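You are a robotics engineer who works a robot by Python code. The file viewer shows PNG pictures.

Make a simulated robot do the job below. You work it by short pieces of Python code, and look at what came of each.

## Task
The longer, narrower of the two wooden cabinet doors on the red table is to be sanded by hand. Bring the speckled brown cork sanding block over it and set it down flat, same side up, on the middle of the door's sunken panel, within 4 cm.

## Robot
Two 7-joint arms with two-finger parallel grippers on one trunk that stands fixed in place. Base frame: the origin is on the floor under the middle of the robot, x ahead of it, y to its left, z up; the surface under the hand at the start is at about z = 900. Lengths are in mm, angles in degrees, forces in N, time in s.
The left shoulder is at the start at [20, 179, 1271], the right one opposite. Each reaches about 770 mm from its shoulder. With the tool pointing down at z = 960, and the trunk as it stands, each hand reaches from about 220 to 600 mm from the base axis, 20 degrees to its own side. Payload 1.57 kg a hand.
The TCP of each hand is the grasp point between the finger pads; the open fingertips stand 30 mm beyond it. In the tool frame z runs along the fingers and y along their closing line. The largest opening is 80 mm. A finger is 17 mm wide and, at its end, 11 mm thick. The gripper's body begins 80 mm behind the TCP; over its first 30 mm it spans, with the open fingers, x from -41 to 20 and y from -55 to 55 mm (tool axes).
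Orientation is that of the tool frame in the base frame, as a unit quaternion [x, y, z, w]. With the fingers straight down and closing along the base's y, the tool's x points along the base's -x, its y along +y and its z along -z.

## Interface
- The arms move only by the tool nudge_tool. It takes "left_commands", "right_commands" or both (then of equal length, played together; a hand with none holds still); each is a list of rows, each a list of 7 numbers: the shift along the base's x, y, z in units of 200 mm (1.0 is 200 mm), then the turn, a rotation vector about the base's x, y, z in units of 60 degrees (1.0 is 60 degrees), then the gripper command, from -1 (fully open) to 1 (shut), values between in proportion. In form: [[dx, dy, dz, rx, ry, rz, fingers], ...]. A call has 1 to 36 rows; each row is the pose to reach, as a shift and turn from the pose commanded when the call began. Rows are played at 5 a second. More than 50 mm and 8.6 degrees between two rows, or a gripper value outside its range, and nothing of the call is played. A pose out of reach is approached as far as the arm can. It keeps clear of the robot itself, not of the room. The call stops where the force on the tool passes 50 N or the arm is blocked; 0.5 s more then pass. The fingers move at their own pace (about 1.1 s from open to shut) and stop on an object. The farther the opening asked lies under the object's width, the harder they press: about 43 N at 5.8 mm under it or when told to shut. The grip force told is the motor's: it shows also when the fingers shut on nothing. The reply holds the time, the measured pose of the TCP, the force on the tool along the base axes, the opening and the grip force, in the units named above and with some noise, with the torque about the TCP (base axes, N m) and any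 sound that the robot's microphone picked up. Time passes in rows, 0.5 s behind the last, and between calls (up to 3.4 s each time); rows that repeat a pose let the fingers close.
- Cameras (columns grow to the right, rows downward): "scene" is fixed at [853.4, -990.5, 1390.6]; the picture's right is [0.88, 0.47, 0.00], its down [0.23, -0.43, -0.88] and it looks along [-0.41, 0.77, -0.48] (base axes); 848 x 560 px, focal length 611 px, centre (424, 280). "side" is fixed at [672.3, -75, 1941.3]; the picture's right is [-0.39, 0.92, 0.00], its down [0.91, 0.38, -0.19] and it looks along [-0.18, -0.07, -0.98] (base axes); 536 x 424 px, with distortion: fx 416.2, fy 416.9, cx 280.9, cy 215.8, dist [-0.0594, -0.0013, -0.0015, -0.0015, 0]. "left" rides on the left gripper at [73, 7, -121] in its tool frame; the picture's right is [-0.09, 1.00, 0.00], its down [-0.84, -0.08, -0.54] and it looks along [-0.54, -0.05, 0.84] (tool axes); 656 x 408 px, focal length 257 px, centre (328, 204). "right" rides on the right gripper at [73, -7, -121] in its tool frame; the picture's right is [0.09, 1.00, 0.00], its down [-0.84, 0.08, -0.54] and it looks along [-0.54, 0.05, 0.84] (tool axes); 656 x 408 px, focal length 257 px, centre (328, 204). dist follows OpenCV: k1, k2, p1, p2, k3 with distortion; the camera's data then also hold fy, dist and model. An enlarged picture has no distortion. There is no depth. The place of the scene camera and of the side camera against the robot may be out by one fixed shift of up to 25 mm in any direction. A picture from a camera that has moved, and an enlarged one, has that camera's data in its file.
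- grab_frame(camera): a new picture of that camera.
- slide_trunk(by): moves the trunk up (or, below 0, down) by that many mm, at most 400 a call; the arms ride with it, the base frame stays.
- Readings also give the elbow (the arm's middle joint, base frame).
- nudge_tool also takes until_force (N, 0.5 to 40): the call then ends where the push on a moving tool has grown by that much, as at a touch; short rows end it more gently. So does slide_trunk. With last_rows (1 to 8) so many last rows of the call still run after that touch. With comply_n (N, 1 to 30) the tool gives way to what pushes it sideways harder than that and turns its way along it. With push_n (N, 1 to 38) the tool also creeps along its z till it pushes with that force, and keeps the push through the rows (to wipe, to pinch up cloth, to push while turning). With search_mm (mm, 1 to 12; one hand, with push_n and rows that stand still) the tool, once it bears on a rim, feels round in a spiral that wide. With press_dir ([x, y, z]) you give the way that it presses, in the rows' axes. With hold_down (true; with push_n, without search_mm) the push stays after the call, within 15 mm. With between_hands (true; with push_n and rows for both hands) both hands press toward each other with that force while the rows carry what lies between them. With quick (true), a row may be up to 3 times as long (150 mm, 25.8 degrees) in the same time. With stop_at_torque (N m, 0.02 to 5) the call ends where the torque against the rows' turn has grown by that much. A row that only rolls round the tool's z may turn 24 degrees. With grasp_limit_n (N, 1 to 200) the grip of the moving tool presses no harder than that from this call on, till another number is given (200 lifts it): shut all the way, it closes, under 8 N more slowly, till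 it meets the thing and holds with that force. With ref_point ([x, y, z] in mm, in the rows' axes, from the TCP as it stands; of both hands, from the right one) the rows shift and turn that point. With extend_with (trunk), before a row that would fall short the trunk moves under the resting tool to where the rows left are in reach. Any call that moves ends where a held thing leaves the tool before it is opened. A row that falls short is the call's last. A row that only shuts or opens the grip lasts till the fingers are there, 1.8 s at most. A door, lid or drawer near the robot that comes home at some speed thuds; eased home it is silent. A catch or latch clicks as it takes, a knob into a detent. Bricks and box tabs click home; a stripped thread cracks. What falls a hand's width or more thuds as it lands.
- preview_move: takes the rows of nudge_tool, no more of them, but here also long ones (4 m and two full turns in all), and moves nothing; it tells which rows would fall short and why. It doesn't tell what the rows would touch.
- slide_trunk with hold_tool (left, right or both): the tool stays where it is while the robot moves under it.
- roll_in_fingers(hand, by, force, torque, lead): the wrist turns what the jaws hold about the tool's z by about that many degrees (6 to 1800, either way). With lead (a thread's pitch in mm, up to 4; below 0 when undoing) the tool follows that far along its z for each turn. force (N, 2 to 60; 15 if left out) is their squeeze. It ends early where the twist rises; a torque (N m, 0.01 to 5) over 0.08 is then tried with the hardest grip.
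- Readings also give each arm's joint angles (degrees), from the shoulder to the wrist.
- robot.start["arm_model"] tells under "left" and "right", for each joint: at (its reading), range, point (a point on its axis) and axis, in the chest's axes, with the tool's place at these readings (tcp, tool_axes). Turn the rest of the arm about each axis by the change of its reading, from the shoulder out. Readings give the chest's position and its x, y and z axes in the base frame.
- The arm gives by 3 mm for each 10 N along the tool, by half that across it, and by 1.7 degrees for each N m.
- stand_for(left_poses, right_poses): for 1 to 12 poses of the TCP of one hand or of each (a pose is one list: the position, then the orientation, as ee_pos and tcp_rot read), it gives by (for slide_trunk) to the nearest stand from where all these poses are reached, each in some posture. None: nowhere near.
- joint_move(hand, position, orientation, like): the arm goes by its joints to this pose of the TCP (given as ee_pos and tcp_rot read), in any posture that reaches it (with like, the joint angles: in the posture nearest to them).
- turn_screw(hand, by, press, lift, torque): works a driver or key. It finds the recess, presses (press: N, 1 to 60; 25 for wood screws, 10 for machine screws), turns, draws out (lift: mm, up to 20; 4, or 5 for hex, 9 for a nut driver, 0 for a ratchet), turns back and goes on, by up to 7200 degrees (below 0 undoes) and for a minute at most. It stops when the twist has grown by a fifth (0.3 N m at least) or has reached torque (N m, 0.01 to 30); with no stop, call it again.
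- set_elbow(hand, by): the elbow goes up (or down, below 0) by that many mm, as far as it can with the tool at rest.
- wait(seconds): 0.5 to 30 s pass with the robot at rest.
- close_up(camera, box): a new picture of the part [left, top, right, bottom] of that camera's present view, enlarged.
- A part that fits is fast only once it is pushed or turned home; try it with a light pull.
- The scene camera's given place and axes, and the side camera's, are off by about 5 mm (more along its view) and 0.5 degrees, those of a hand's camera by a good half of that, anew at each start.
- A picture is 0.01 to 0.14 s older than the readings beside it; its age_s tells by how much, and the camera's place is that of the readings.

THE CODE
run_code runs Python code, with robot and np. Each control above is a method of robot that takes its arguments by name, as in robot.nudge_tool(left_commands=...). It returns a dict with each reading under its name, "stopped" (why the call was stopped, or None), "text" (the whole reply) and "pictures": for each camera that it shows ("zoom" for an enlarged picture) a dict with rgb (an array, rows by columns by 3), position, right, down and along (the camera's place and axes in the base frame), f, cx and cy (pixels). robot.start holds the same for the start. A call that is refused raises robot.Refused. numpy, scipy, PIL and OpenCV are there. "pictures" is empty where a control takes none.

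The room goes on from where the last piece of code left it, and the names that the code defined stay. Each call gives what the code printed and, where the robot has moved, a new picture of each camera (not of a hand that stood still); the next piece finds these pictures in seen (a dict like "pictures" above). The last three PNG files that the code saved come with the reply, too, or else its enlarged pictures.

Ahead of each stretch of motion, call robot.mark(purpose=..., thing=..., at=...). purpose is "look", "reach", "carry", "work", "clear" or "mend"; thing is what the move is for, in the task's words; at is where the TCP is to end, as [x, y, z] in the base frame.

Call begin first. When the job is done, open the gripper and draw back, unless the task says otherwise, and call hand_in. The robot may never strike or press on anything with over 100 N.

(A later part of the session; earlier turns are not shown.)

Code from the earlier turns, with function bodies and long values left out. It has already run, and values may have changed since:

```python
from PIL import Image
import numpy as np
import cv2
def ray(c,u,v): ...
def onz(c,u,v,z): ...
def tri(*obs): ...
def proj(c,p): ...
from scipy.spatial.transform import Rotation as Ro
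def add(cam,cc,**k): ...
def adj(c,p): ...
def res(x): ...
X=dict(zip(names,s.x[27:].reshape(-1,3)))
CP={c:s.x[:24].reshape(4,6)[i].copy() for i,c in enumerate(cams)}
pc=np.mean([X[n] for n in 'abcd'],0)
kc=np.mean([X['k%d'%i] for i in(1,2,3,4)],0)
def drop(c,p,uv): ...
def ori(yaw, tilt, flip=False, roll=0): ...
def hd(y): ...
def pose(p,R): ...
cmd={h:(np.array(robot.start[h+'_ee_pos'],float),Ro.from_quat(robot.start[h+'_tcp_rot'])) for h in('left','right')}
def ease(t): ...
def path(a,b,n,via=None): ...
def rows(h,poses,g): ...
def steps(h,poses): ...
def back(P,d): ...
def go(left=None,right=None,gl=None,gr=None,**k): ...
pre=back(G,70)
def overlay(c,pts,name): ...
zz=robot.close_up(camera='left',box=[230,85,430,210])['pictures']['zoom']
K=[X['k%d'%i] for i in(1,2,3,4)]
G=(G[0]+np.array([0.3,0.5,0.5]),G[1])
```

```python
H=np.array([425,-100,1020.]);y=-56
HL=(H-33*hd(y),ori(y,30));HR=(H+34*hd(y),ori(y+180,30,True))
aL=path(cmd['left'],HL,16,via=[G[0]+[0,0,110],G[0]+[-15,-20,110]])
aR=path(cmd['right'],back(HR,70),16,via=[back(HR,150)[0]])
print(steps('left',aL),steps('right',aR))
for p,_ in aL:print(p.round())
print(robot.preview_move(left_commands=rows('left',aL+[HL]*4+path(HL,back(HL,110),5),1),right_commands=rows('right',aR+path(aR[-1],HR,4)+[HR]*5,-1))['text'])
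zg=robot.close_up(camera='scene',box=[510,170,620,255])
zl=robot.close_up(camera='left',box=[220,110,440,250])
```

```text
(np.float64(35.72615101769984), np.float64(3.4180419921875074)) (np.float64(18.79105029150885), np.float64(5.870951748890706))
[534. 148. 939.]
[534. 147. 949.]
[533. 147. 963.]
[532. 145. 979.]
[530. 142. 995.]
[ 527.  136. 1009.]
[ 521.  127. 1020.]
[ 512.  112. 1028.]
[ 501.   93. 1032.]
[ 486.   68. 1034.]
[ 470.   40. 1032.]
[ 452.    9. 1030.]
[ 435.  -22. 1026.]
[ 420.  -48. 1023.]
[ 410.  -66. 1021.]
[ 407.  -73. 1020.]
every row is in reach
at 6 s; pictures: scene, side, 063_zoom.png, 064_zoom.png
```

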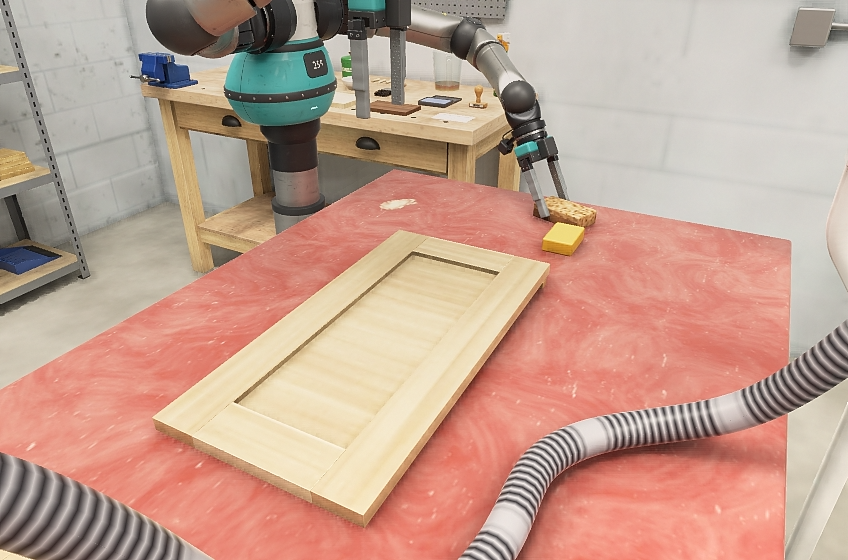

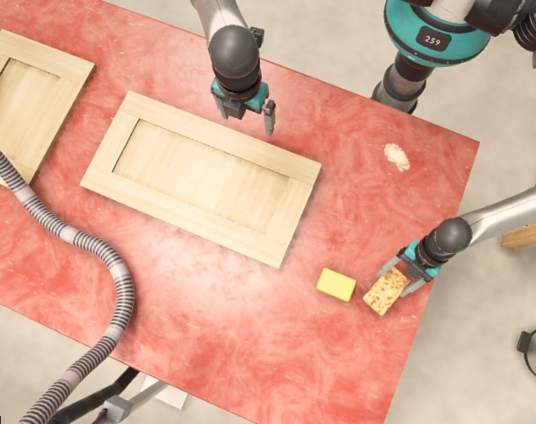

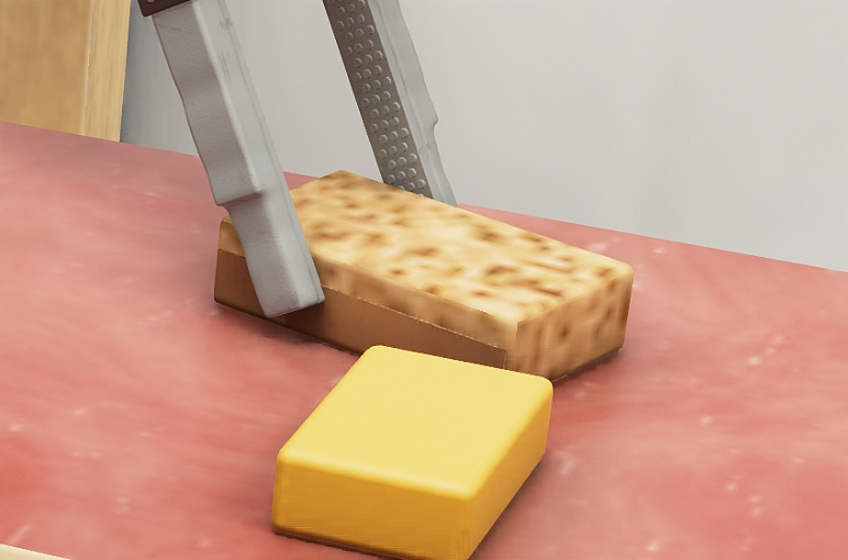

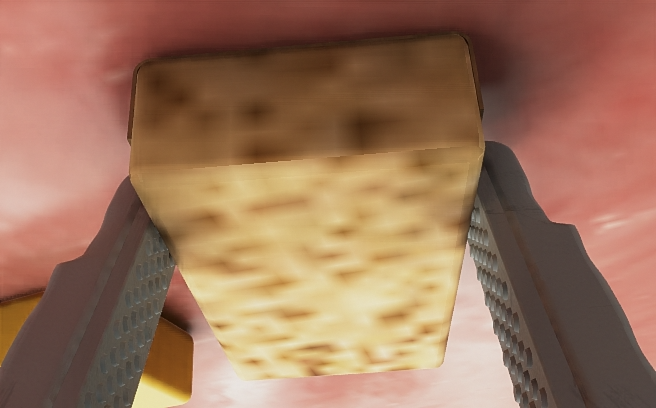

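```python
robot.mark(purpose='carry',thing='speckled brown cork sanding block',at=[float(v) for v in HL[0]])
r=go(left=aL,right=aR,gl=1,gr=-1)
print(HL[0],HL[1].as_quat(),aR[-1][0],HR[1].as_quat())
zl2=robot.close_up(camera='left',box=[220,110,440,250])
```

```text
time_s: 7.7
left_ee_pos: [515.7, 118.8, 1024.2]
left_tcp_rot: [0.301, 0.918, -0.08, 0.247]
left_ft_force: [-0.1, 0.3, 0.0]
left_torque: [-0.03, -0.03, 0.01]
left_width: 38.0
left_grip_force: 0.0
left_joint angles: [82.0, 45.9, -91.3, 96.0, -105.0, 54.7, -162.6]
left_elbow: [237.2, 370.9, 1239.4]
right_ee_pos: [456.6, -207.2, 1156.6]
right_tcp_rot: [0.215, 0.969, 0.056, -0.108]
right_ft_force: [0.9, -0.1, 0.3]
right_torque: [-0.02, -0.02, -0.02]
right_width: 80.2
right_grip_force: 0.1
right_joint angles: [101.4, 41.4, -91.7, 71.7, -70.2, 102.7, -121.9]
right_elbow: [252.4, -349.7, 1317.5]
left joints allow a turn about the tool's z of: [10.0, -360.0]
right joints allow a turn about the tool's z of: [310.0, -50.0]
trunk travel left (down, up): [-325.0, 245.0]
chest position: [-0.5, 0.1, 1271.4]
chest axes: [[1.0, 0.0, 0.0001], [0.0, 1.0, 0.0], [-0.0001, 0.0, 1.0]]
stopped in row 8 (left hand): the held thing left the tool; the commanded pose is now the measured one
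[ 406.54663419  -72.64176011 1020.        ] [ 0.45347471  0.85286188 -0.12150818  0.22852365] [ 463.58431034 -157.20359251 1080.62177826] [ 0.45347471  0.85286188  0.12150818 -0.22852365]
at 8 s; pictures: scene, right, left, side, 067_zoom.png
```

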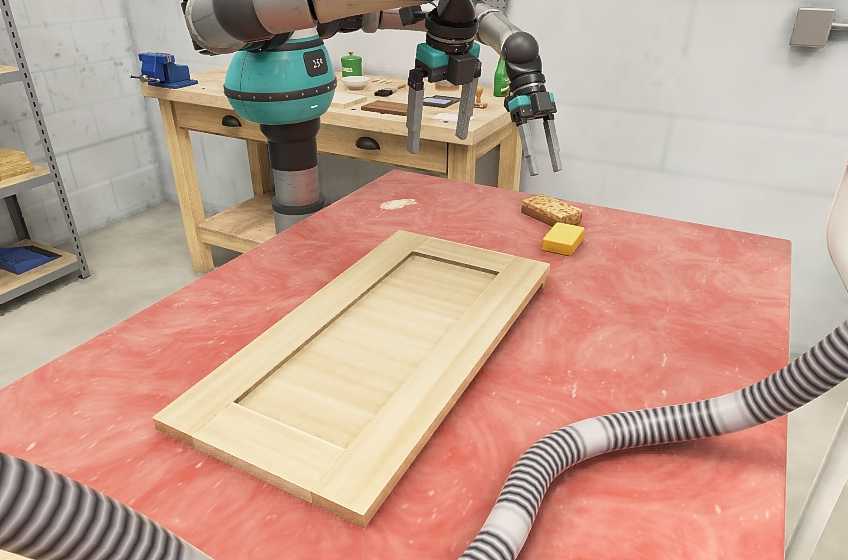

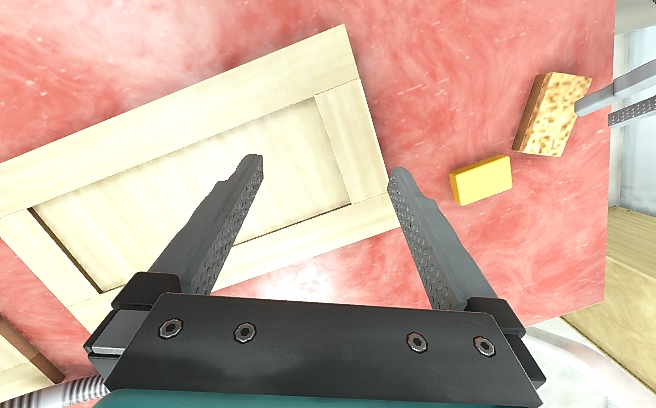

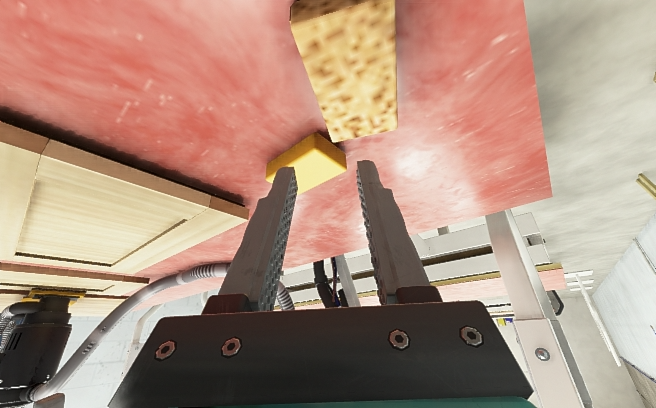

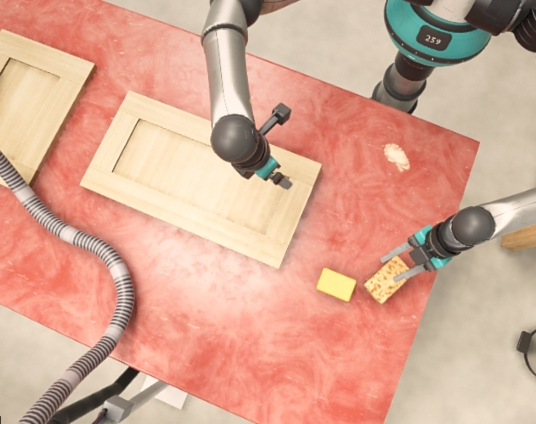

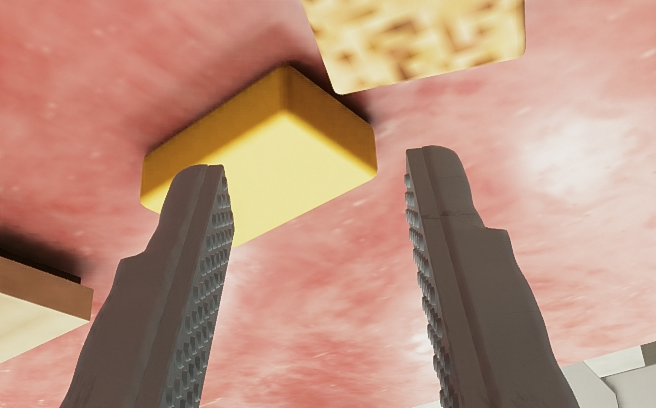

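```python
y1=robot.close_up(camera='side',box=[300,240,430,340])['pictures']['zoom']
y2=robot.close_up(camera='scene',box=[500,180,610,265])['pictures']['zoom']
y3=robot.close_up(camera='right',box=[430,60,630,215])['pictures']['zoom']
yl=seen['left']
```

```text
at 9 s; pictures: 069_zoom.png, 070_zoom.png, 071_zoom.png
```

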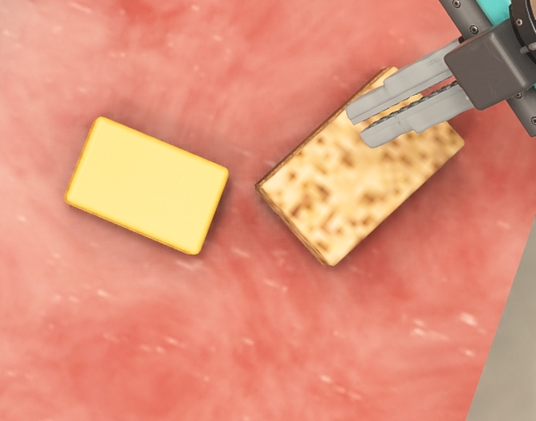

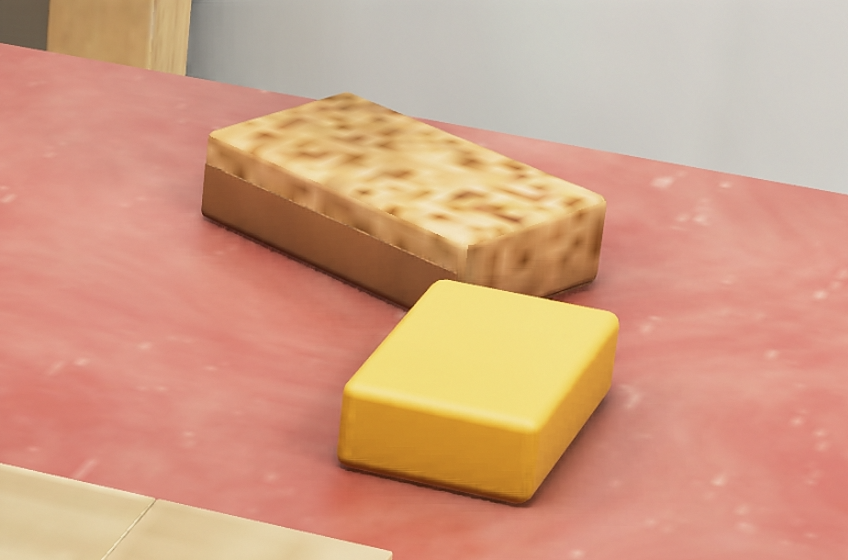

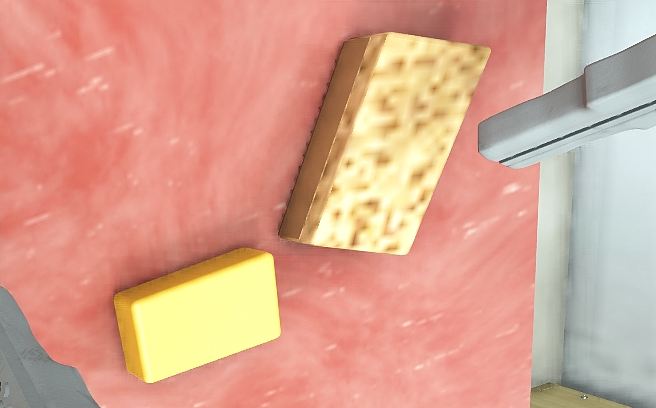

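```python
a1,a2,a3=adj(y1,CP['side']),adj(y2,CP['scene']),y3
K2=[]
for u1,u2,u3 in [((392,66),(210,134),(388,32)),((465,143),(346,93),(491,47)),((334,267),(607,198),(407,255)),((258,188),(468,246),(311,244))]:
    t=tri((a1,*u1),(a2,*u2),(a3,*u3));print(t);K2.append(t[0])
print(onz(yl,331,142,928),onz(yl,397,129,928))
K2=np.array(K2);kc2=K2.mean(0);ax=(K2[3]-K2[0]+K2[2]-K2[1])/2;w=(K2[1]-K2[0]+K2[2]-K2[3])/2
print(kc2,kc2-kc,np.linalg.norm(ax),np.degrees(np.arctan2(ax[1],ax[0])),np.linalg.norm(w),np.degrees(np.arctan2(w[1],w[0]))-90)
cg=adj(zg['pictures']['zoom'],CP['scene'])
pts=[G[0]+G[1].apply([sx,-30.6-t,zz_]) for sx in(-8.5,8.5) for t in (0,11) for zz_ in (30,)]+[G[0]+G[1].apply([0,-30.6,0])]
overlay(cg,pts+K,'o2.png')
```

```text
(array([477.3, 129.5, 928.4]), [0.4, 0.3, 0.6])
(array([503.6, 184.3, 928.1]), [0.3, 0.6, 0.4])
(array([601. , 136.7, 928. ]), [0.6, 1.0, 0.7])
(array([574.6,  81. , 927.9]), [1.0, 0.3, 0.9])
[573.65850464  80.79529678 928.        ] [602.28785799 135.89632965 928.        ]
[539.125 132.875 928.1  ] [-25.50389527  -3.20378342  -0.04567861] 108.56295408655751 -26.270018874758865 61.211886100658575 -25.497551493337753
at 9 s; pictures: o2.png
```

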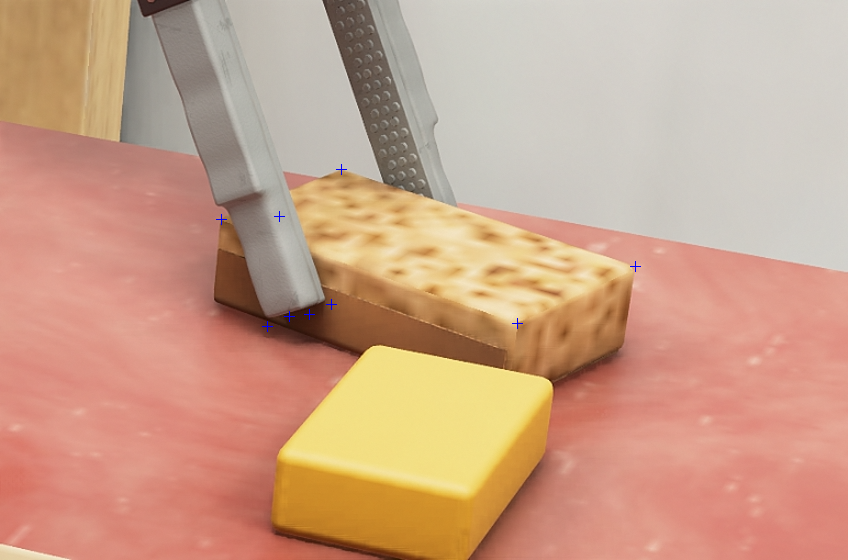

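```python
hy=-26.
g=kc2-3*hd(hy);g[2]=933.3
G=(g,ori(hy,8))
M=np.array([435,-25,933.3]);my=-30.
ML=(M-3*hd(my),ori(my,8));MR=(M.copy(),ori(my,0))
p1=path(cmd['left'],G,14,via=[G[0]+[-5,2,85]])
p2=path(G,ML,14,via=[G[0]+[0,0,70],ML[0]+[0,0,70]])
Lh=(np.array([400,170,1090.]),ori(-15,8))
p3=path(ML,Lh,8,via=[ML[0]+[0,0,150]])
print(robot.preview_move(left_commands=rows('left',p1+p2+p3,-1))['text'])
PR=(np.r_[pc[:2],950],Ro.from_euler('x',1.42,degrees=True)*ori(-90,0))
q=path(cmd['right'],MR,12,via=[MR[0]+[0,0,150]])+path(MR,PR,18,via=[MR[0]+[0,0,130],PR[0]+[0,0,110]])+[back(PR,130)]
print(robot.preview_move(left_commands=rows('left',path(cmd['left'],Lh,5)+[Lh]*26,-1),right_commands=rows('right',q,-1))['text'])
```

```text
every row is in reach
every row is in reach
at 9 s; pictures: scene, left, side
```

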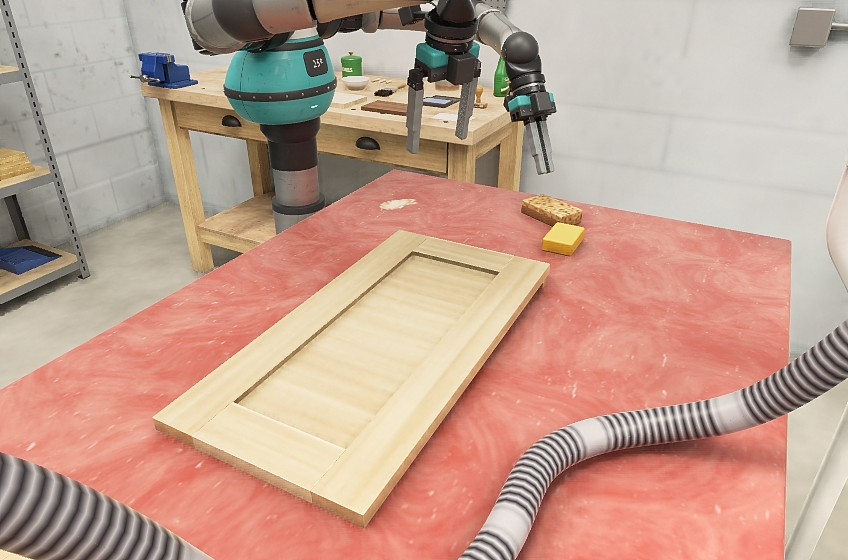

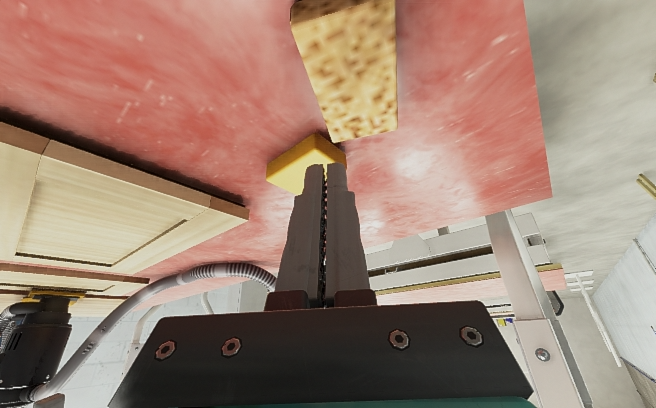

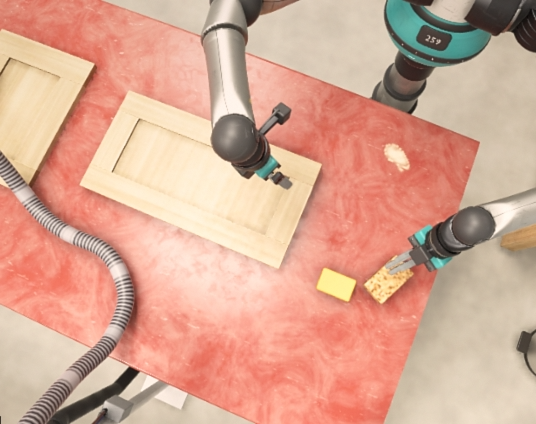

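```python
robot.mark(purpose='mend',thing='speckled brown cork sanding block',at=[float(v) for v in G[0]])
r=go(left=p1,gl=-1,grasp_limit_n=200)
if not r['stopped'] and np.linalg.norm(r['left_ft_force'])<4:
    r=go(left=[G],gl=1,grasp_limit_n=200)
zg2=robot.close_up(camera='scene',box=[500,170,610,255])
zl2=robot.close_up(camera='left',box=[200,40,460,240])
```

```text
time_s: 12.0
left_ee_pos: [538.2, 133.6, 934.3]
left_tcp_rot: [0.224, 0.972, -0.017, 0.069]
left_ft_force: [-0.1, 1.2, 0.6]
left_torque: [-0.01, -0.02, 0.05]
left_width: 79.9
left_grip_force: 0.0
left_joint angles: [77.8, 26.0, -95.2, 62.1, -96.4, 67.7, -168.4]
left_elbow: [289.7, 282.4, 1213.8]
right_ee_pos: [456.5, -207.2, 1156.7]
right_tcp_rot: [0.213, 0.97, 0.055, -0.107]
right_ft_force: [0.0, -0.6, -0.1]
right_torque: [0.01, 0.0, -0.03]
right_width: 80.2
right_grip_force: 0.0
right_joint angles: [101.5, 41.5, -91.7, 71.9, -70.2, 102.6, -121.9]
right_elbow: [251.6, -352.4, 1317.4]
left joints allow a turn about the tool's z of: [0.0, -340.0]
trunk travel left (down, up): [-325.0, 245.0]
chest position: [-0.4, 0.1, 1271.4]
chest axes: [[1.0, 0.0, 0.0], [0.0, 1.0, 0.0], [0.0, 0.0, 1.0]]
time_s: 13.1
left_ee_pos: [538.1, 133.7, 934.2]
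left_tcp_rot: [0.225, 0.972, -0.017, 0.069]
left_ft_force: [-0.3, 0.0, -0.3]
left_mean force: [0.34, -0.27, 0.07]
left_torque: [-0.01, 0.01, 0.0]
left_width: 60.7
left_grip_force: 43.1
left_joint angles: [77.8, 26.1, -95.2, 62.2, -96.5, 67.6, -168.4]
left_elbow: [289.7, 282.4, 1213.8]
right_ee_pos: [456.5, -207.2, 1156.7]
right_tcp_rot: [0.213, 0.97, 0.055, -0.107]
right_ft_force: [-0.3, -0.4, -0.1]
right_mean force: [0.09, -0.33, -0.08]
right_torque: [0.01, -0.02, 0.03]
right_width: 80.2
right_grip_force: 0.1
right_joint angles: [101.4, 41.5, -91.7, 71.9, -70.2, 102.7, -122.0]
right_elbow: [251.6, -352.4, 1317.4]
left joints allow a turn about the tool's z of: [0.0, -340.0]
trunk travel left (down, up): [-325.0, 245.0]
chest position: [-0.4, 0.1, 1271.4]
chest axes: [[1.0, 0.0, 0.0], [0.0, 1.0, 0.0], [0.0, 0.0, 1.0]]
at 13 s; pictures: scene, left, side, 077_zoom.png, 078_zoom.png
```

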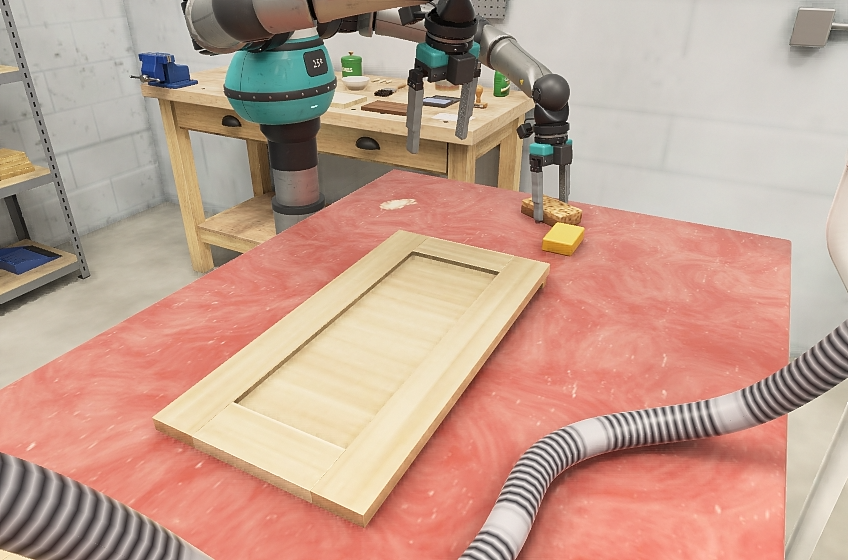

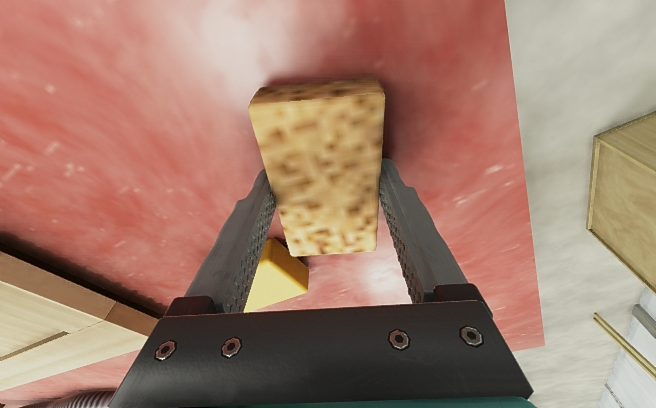

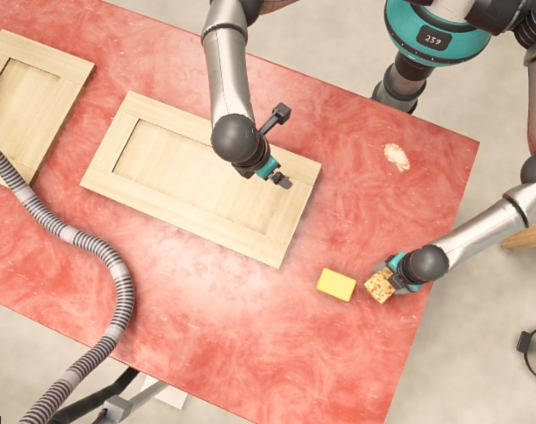

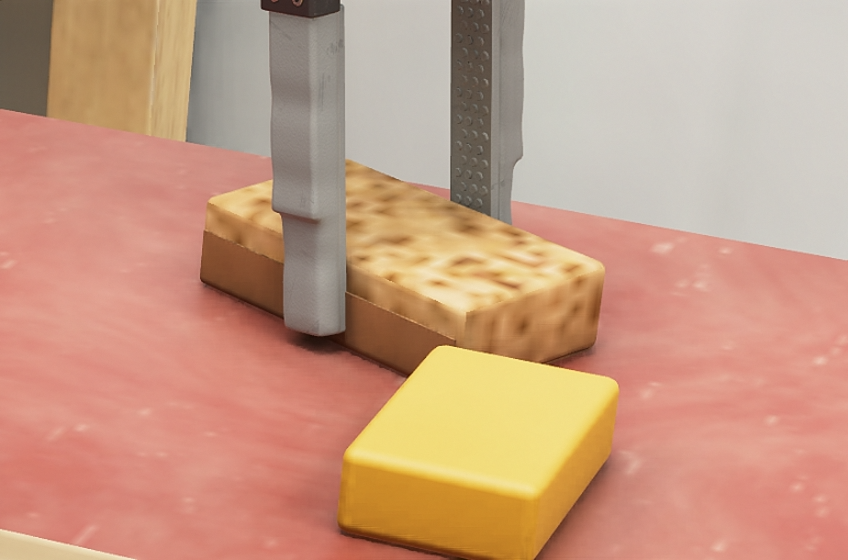

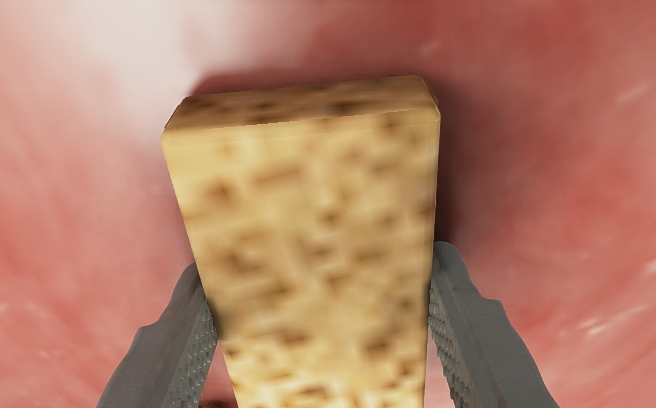

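```python
my=-24.
ML=(M-3*hd(my),ori(my,8))
above=(ML[0]+[0,0,8],ML[1])
p2=path(cmd['left'],above,14,via=[G[0]+[0,0,65],ML[0]+[0,0,60]])
pv=robot.preview_move(left_commands=rows('left',p2,1))['text'];print(pv)
if 'every row' in pv:
    robot.mark(purpose='carry',thing='speckled brown cork sanding block',at=[float(v) for v in ML[0]])
    r=go(left=p2,gl=1)
    zl3=robot.close_up(camera='left',box=[200,40,460,240])
```

```text
every row is in reach
time_s: 16.2
left_ee_pos: [432.2, -24.2, 943.6]
left_tcp_rot: [0.206, 0.976, -0.015, 0.068]
left_ft_force: [-1.0, -0.5, -1.7]
left_torque: [0.01, 0.0, -0.03]
left_width: 60.7
left_grip_force: 42.5
left_joint angles: [79.0, 15.5, -98.6, 86.3, -106.2, 72.7, -129.6]
left_elbow: [304.0, 231.4, 1212.7]
right_ee_pos: [456.5, -207.3, 1156.7]
right_tcp_rot: [0.213, 0.97, 0.055, -0.107]
right_ft_force: [0.3, 0.8, 0.1]
right_torque: [-0.02, -0.02, -0.01]
right_width: 80.2
right_grip_force: 0.0
right_joint angles: [101.4, 41.5, -91.7, 71.9, -70.2, 102.7, -121.9]
right_elbow: [251.6, -352.4, 1317.4]
left joints allow a turn about the tool's z of: [40.0, -330.0]
trunk travel left (down, up): [-325.0, 245.0]
chest position: [-0.4, 0.1, 1271.4]
chest axes: [[1.0, 0.0, 0.0], [0.0, 1.0, 0.0], [0.0, 0.0, 1.0]]
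at 16 s; pictures: scene, left, side, 082_zoom.png
```

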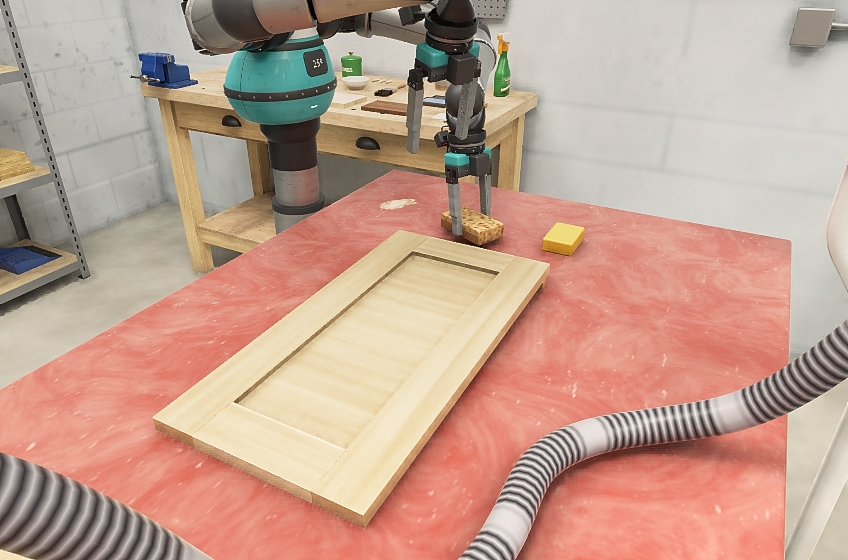

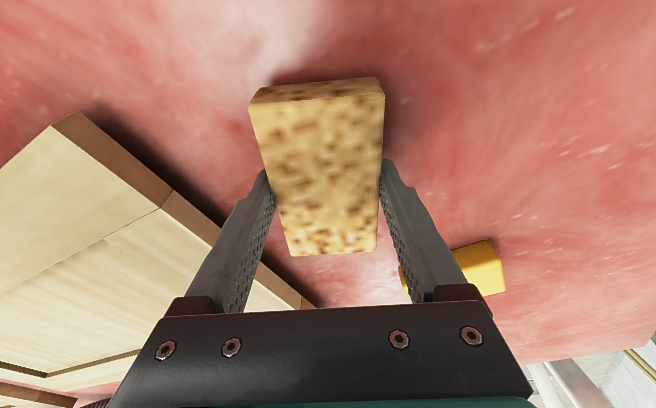

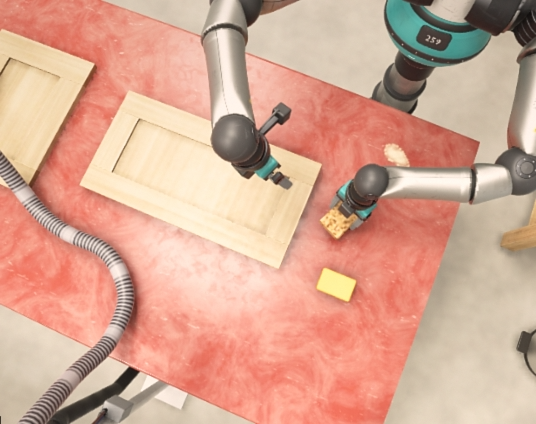

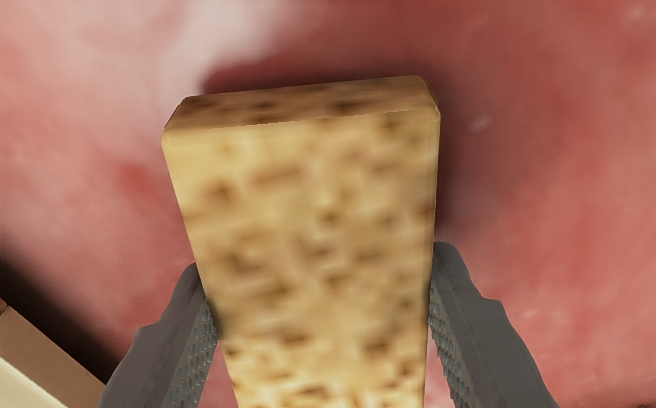

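```python
c0=cmd['left']
r=go(left=[(c0[0]-[0,0,d],c0[1]) for d in (4,7,9,10.3)],gl=1,until_force=4)
if r['left_ee_pos'][2]<935.5:
    Lh=(np.array([400,180,1070.]),ori(-12,8))
    robot.mark(purpose='clear',thing='speckled brown cork sanding block',at=[float(v) for v in Lh[0]])
    r=go(left=[cmd['left']],gl=-1)
    p3=path(cmd['left'],Lh,12,via=[cmd['left'][0]+[0,0,90],cmd['left'][0]+[0,20,135]])
    print(steps('left',p3))
    if r['left_width']>76:r=go(left=p3,gl=-1)
    w1=robot.close_up(camera='side',box=[280,170,410,270])['pictures']['zoom']
    w2=robot.close_up(camera='scene',box=[420,190,530,270])['pictures']['zoom']
    w3=robot.close_up(camera='right',box=[350,0,550,140])['pictures']['zoom']
```

```text
time_s: 17.7
left_ee_pos: [432.9, -24.0, 935.2]
left_tcp_rot: [0.206, 0.976, -0.016, 0.069]
left_ft_force: [0.4, -0.3, -0.1]
left_torque: [0.0, -0.04, -0.02]
left_width: 60.7
left_grip_force: 43.2
left_joint angles: [78.1, 15.2, -99.1, 85.2, -106.9, 71.8, -130.0]
left_elbow: [298.2, 228.2, 1208.4]
right_ee_pos: [456.4, -207.2, 1156.7]
right_tcp_rot: [0.213, 0.97, 0.055, -0.107]
right_ft_force: [0.0, 0.0, -0.9]
right_torque: [0.01, -0.02, -0.02]
right_width: 80.2
right_grip_force: 0.1
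right_joint angles: [101.4, 41.5, -91.7, 71.9, -70.2, 102.7, -121.9]
right_elbow: [251.6, -352.4, 1317.4]
left joints allow a turn about the tool's z of: [40.0, -330.0]
trunk travel left (down, up): [-325.0, 245.0]
chest position: [-0.4, 0.1, 1271.4]
chest axes: [[1.0, 0.0, 0.0], [0.0, 1.0, 0.0], [0.0, 0.0, 1.0]]
stopped in row 4 (left hand): the force on the tool changed by as much as was asked; the commanded pose now lies on the row's line, as far along as the tool got
time_s: 18.2
left_ee_pos: [432.9, -24.1, 935.2]
left_tcp_rot: [0.206, 0.976, -0.016, 0.069]
left_ft_force: [-0.2, 1.0, 0.7]
left_mean force: [-0.12, -0.16, 0.04]
left_torque: [0.02, 0.03, 0.0]
left_width: 79.6
left_grip_force: 0.1
left_joint angles: [78.1, 15.2, -99.1, 85.3, -106.9, 71.8, -129.9]
left_elbow: [301.6, 229.9, 1207.4]
right_ee_pos: [456.5, -207.2, 1156.7]
right_tcp_rot: [0.213, 0.97, 0.055, -0.107]
right_ft_force: [-1.0, -0.2, -0.8]
right_mean force: [-0.05, -0.24, 0.3]
right_torque: [-0.02, 0.02, 0.0]
right_width: 80.2
right_grip_force: 0.1
right_joint angles: [101.4, 41.5, -91.7, 71.9, -70.2, 102.7, -121.9]
right_elbow: [251.6, -352.4, 1317.4]
left joints allow a turn about the tool's z of: [40.0, -330.0]
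trunk travel left (down, up): [-325.0, 245.0]
chest position: [-0.4, 0.1, 1271.4]
chest axes: [[1.0, 0.0, 0.0], [0.0, 1.0, 0.0], [0.0, 0.0, 1.0]]
(np.float64(38.72744678607593), np.float64(1.467463447547492))
time_s: 21.1
left_ee_pos: [398.4, 181.7, 1068.4]
left_tcp_rot: [0.107, 0.992, -0.005, 0.068]
left_ft_force: [1.1, -0.7, 0.1]
left_torque: [-0.05, -0.01, 0.0]
left_width: 79.6
left_grip_force: 0.1
left_joint angles: [90.9, 55.5, -90.1, 114.6, -95.3, 85.2, -133.0]
left_elbow: [208.6, 401.3, 1274.0]
right_ee_pos: [456.4, -207.1, 1156.7]
right_tcp_rot: [0.213, 0.97, 0.055, -0.107]
right_ft_force: [0.6, -0.5, 0.3]
right_torque: [0.0, 0.01, 0.0]
right_width: 80.2
right_grip_force: 0.0
right_joint angles: [101.4, 41.5, -91.7, 71.9, -70.2, 102.7, -121.9]
right_elbow: [251.6, -352.4, 1317.4]
left joints allow a turn about the tool's z of: [40.0, -300.0]
trunk travel left (down, up): [-325.0, 245.0]
chest position: [-0.5, 0.2, 1271.4]
chest axes: [[1.0, 0.0, 0.0001], [0.0, 1.0, -0.0001], [-0.0001, 0.0001, 1.0]]
at 21 s; pictures: scene, left, side, 087_zoom.png, 088_zoom.png, 089_zoom.png
```

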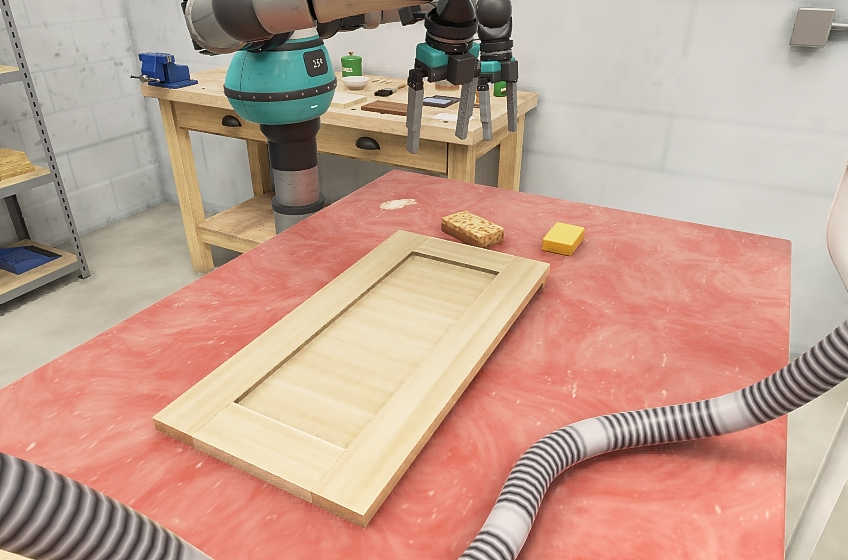

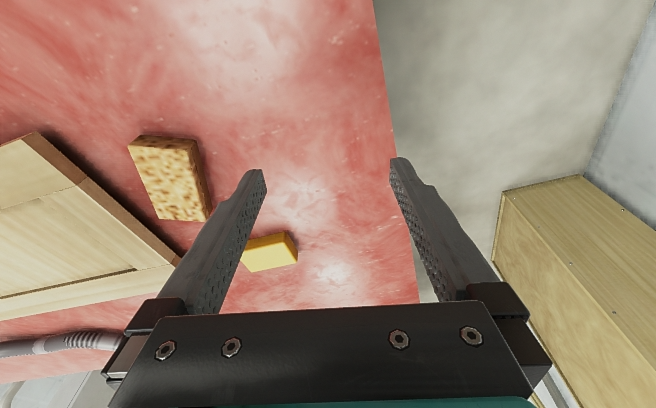

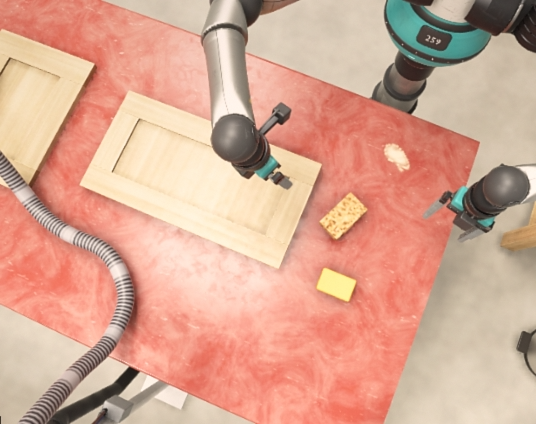

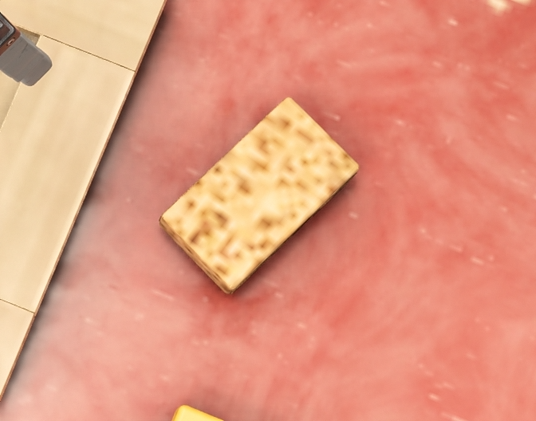

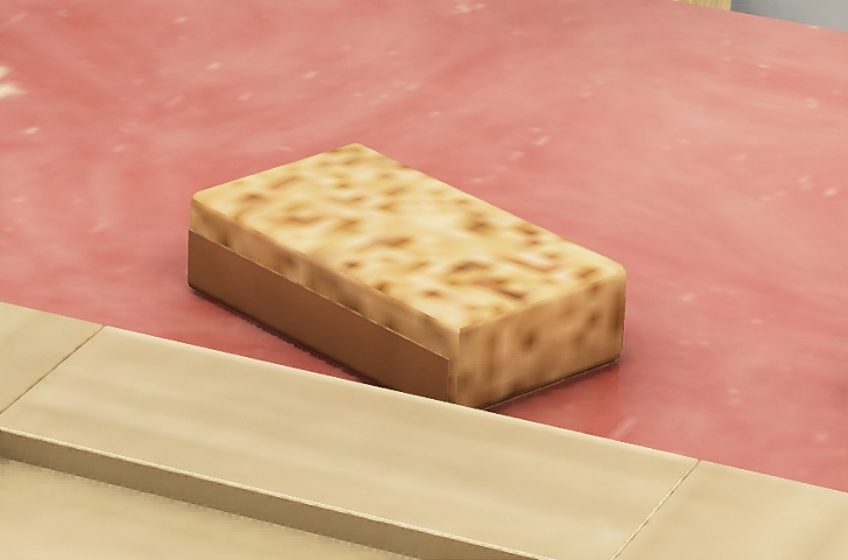

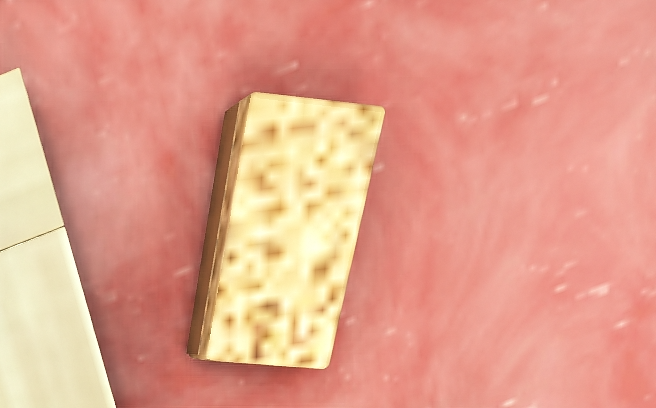

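```python
a1,a2,a3=adj(w1,CP['side']),adj(w2,CP['scene']),w3
K3=[]
for u1,u2,u3 in [((289,96),(192,195),(252,92)),((359,166),(357,142),(385,107)),((231,292),(626,267),(328,369)),((160,218),(457,330),(205,360))]:
    t=tri((a1,*u1),(a2,*u2),(a3,*u3));print(t);K3.append(t[0])
K3=np.array(K3);kc3=K3.mean(0);ax=(K3[3]-K3[0]+K3[2]-K3[1])/2;h3=np.degrees(np.arctan2(ax[1],ax[0]))
print(kc3,h3)
MR=(np.r_[kc3[:2],933.0],ori(h3,0))
q=path(cmd['right'],MR,16,via=[MR[0]+[0,-20,170],MR[0]+[0,0,100]])
print(steps('right',q),[p.round() for p,_ in q[-6:]])
pv=robot.preview_move(right_commands=rows('right',q,-1))['text'];print(pv)
if 'every row' in pv and np.linalg.norm(kc3[:2]-M[:2])<4 and abs(h3-my)<2:
    robot.mark(purpose='reach',thing='speckled brown cork sanding block',at=[float(v) for v in MR[0]])
    r=go(right=q,gr=-1)
    if not r['stopped'] and np.linalg.norm(r['right_ft_force'])<4:
        r=go(right=[MR],gr=1,grasp_limit_n=200)
    zg3=robot.close_up(camera='scene',box=[420,190,530,270])
    zr1=robot.close_up(camera='right',box=[180,60,480,290])
```

```text
(array([372.6, -29.2, 928. ]), [0.5, 0.3, 0.6])
(array([397.4,  25.2, 928.8]), [0.4, 0.4, 0.7])
(array([497.1, -18.9, 928.1]), [1.6, 1.5, 0.6])
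(array([472.1, -74.4, 927.1]), [0.8, 0.7, 0.4])
[434.8   -24.325 928.   ] -24.146367821723075
(np.float64(29.099550909940536), np.float64(1.3058998891122782)) [array([435., -29., 998.]), array([435., -26., 978.]), array([435., -25., 960.]), array([435., -24., 946.]), array([435., -24., 936.]), array([435., -24., 933.])]
every row is in reach
time_s: 24.8
left_ee_pos: [398.0, 181.0, 1068.2]
left_tcp_rot: [0.108, 0.992, -0.004, 0.068]
left_ft_force: [-0.2, 0.3, 1.1]
left_torque: [-0.01, -0.03, 0.03]
left_width: 79.6
left_grip_force: 0.0
left_joint angles: [90.8, 55.3, -90.2, 114.5, -95.4, 85.2, -132.9]
left_elbow: [209.5, 400.9, 1275.2]
right_ee_pos: [434.1, -24.3, 933.9]
right_tcp_rot: [0.207, 0.978, 0.001, 0.0]
right_ft_force: [0.1, -0.9, -0.2]
right_torque: [0.04, 0.01, 0.0]
right_width: 80.2
right_grip_force: 0.1
right_joint angles: [82.1, 18.4, -104.2, 81.8, -95.2, 72.4, -91.0]
right_elbow: [302.6, -245.7, 1225.5]
right joints allow a turn about the tool's z of: [260.0, -80.0]
trunk travel left (down, up): [-325.0, 245.0]
chest position: [0.4, -0.1, 1272.8]
chest axes: [[1.0, 0.0, 0.0], [0.0, 1.0, 0.0], [0.0, 0.0, 1.0]]
time_s: 25.9
left_ee_pos: [398.0, 181.0, 1068.2]
left_tcp_rot: [0.108, 0.992, -0.004, 0.068]
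left_ft_force: [-1.2, -0.4, -0.6]
left_mean force: [-0.35, -0.06, -0.1]
left_torque: [-0.03, -0.02, -0.02]
left_width: 79.6
left_grip_force: 0.1
left_joint angles: [90.8, 55.3, -90.2, 114.5, -95.4, 85.2, -132.9]
left_elbow: [209.5, 400.9, 1275.2]
right_ee_pos: [434.2, -24.2, 933.8]
right_tcp_rot: [0.207, 0.978, 0.001, 0.0]
right_ft_force: [0.5, -0.6, 0.0]
right_mean force: [0.08, 0.03, -0.01]
right_torque: [0.0, -0.03, -0.06]
right_width: 60.8
right_grip_force: 42.8
right_joint angles: [82.1, 18.4, -104.2, 81.8, -95.3, 72.4, -91.0]
right_elbow: [297.7, -244.8, 1227.1]
right joints allow a turn about the tool's z of: [260.0, -80.0]
trunk travel left (down, up): [-325.0, 245.0]
chest position: [0.4, -0.1, 1272.8]
chest axes: [[1.0, 0.0, 0.0], [0.0, 1.0, 0.0], [0.0, 0.0, 1.0]]
at 26 s; pictures: scene, right, side, 094_zoom.png, 095_zoom.png
```

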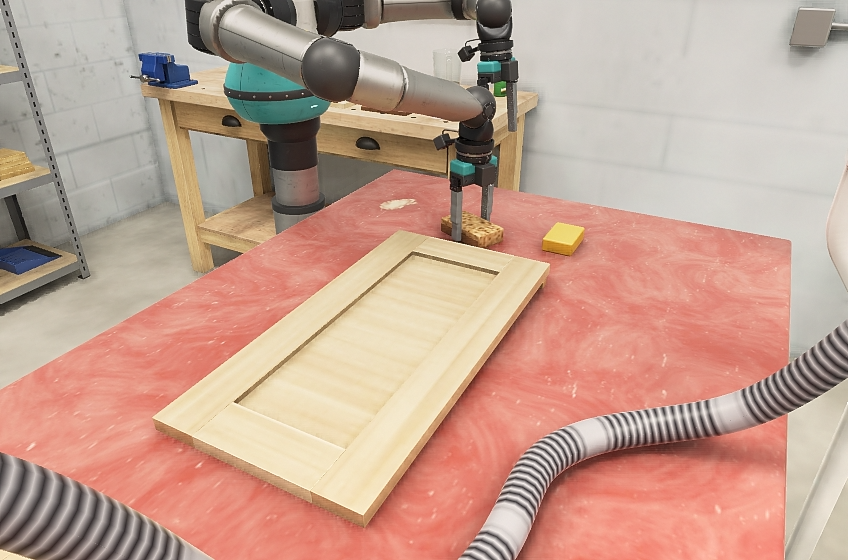

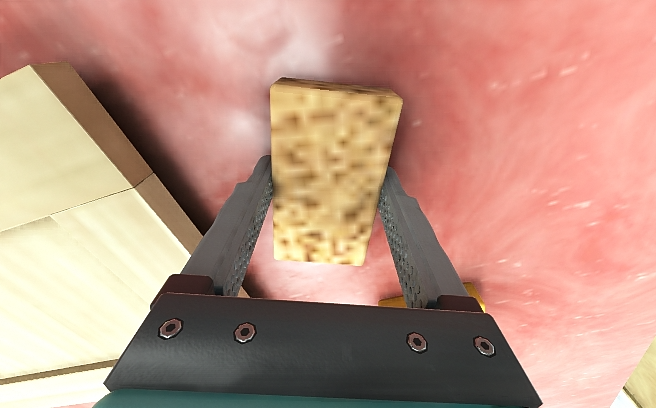

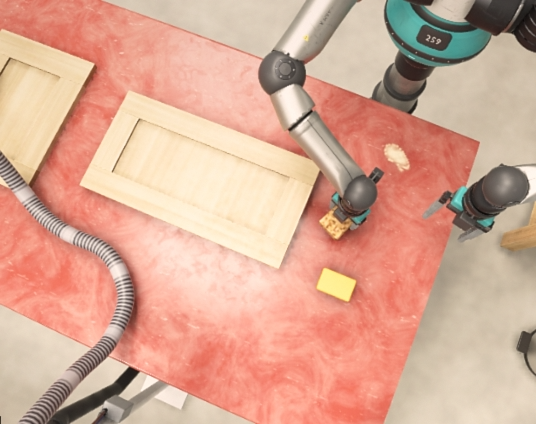

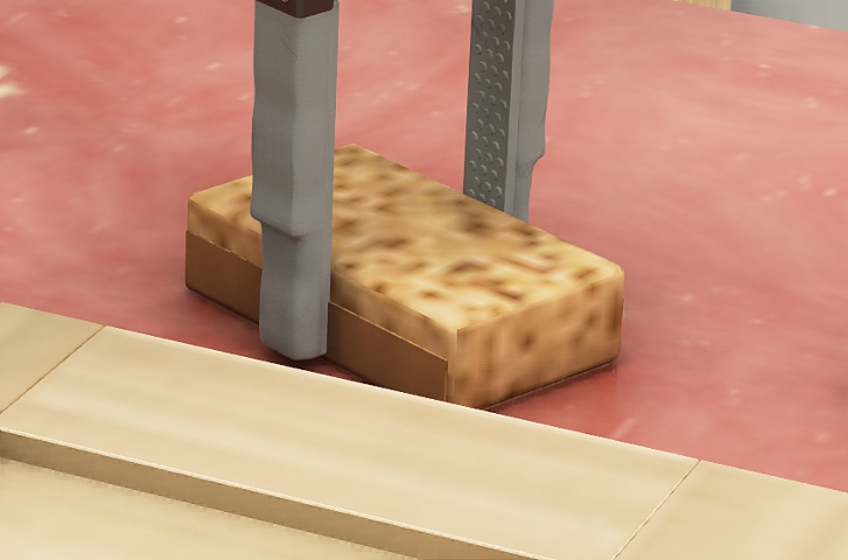

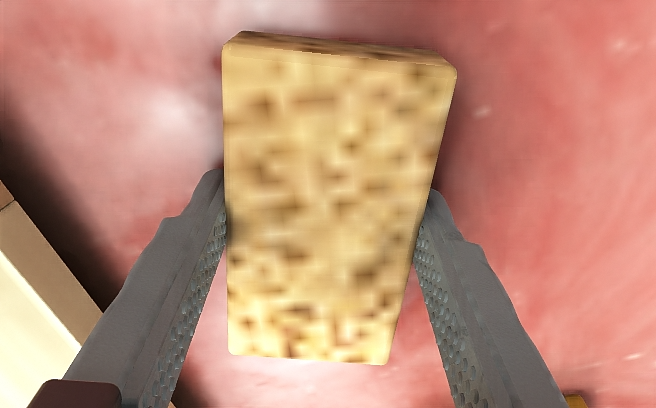

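```python
PR=(np.r_[pc[:2],950.],Ro.from_euler('x',1.42,degrees=True)*ori(-90,0))
ab=(PR[0]+[0,0,8],PR[1])
q=path(cmd['right'],ab,22,via=[MR[0]+[0,0,90],MR[0]+[5,-60,100],PR[0]+[0,0,70]])
print(steps('right',q));print(np.array([p for p,_ in q]).round())
pv=robot.preview_move(right_commands=rows('right',q+[PR],1))['text'];print(pv)
if 'every row' in pv:
    robot.mark(purpose='carry',thing='speckled brown cork sanding block',at=[float(v) for v in PR[0]])
    r=go(right=q,gr=1)
    zr2=robot.close_up(camera='right',box=[180,60,480,290])
```

```text
(np.float64(41.423113292664624), np.float64(4.478574844118419))
[[ 435.  -24.  935.]
 [ 435.  -25.  941.]
 [ 435.  -25.  950.]
 [ 435.  -28.  961.]
 [ 436.  -32.  973.]
 [ 436.  -40.  984.]
 [ 438.  -53.  995.]
 [ 439.  -72. 1003.]
 [ 442.  -97. 1010.]
 [ 445. -128. 1014.]
 [ 449. -164. 1016.]
 [ 453. -204. 1016.]
 [ 458. -245. 1013.]
 [ 462. -285. 1008.]
 [ 466. -321. 1002.]
 [ 469. -350.  994.]
 [ 472. -373.  986.]
 [ 473. -388.  977.]
 [ 474. -396.  970.]
 [ 475. -399.  964.]
 [ 475. -400.  959.]
 [ 475. -400.  958.]]
every row is in reach
time_s: 30.7
left_ee_pos: [398.0, 181.0, 1068.2]
left_tcp_rot: [0.108, 0.992, -0.004, 0.068]
left_ft_force: [-0.5, -0.2, 0.3]
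left_torque: [-0.02, -0.02, 0.02]
left_width: 79.6
left_grip_force: 0.0
left_joint angles: [90.9, 55.3, -90.1, 114.5, -95.3, 85.3, -132.9]
left_elbow: [209.5, 400.9, 1275.2]
right_ee_pos: [473.9, -400.2, 957.3]
right_tcp_rot: [0.706, 0.708, 0.009, -0.007]
right_ft_force: [-0.6, 0.6, -0.3]
right_torque: [-0.01, 0.0, -0.02]
right_width: 60.8
right_grip_force: 43.5
right_joint angles: [81.9, 53.4, -99.3, 58.0, -84.3, 73.9, -86.2]
right_elbow: [215.7, -396.8, 1242.3]
right joints allow a turn about the tool's z of: [260.0, -80.0]
trunk travel left (down, up): [-325.0, 245.0]
chest position: [0.1, -0.9, 1271.4]
chest axes: [[1.0, 0.0, -0.0001], [0.0, 1.0, 0.0], [0.0001, 0.0, 1.0]]
at 31 s; pictures: scene, right, side, 099_zoom.png
```

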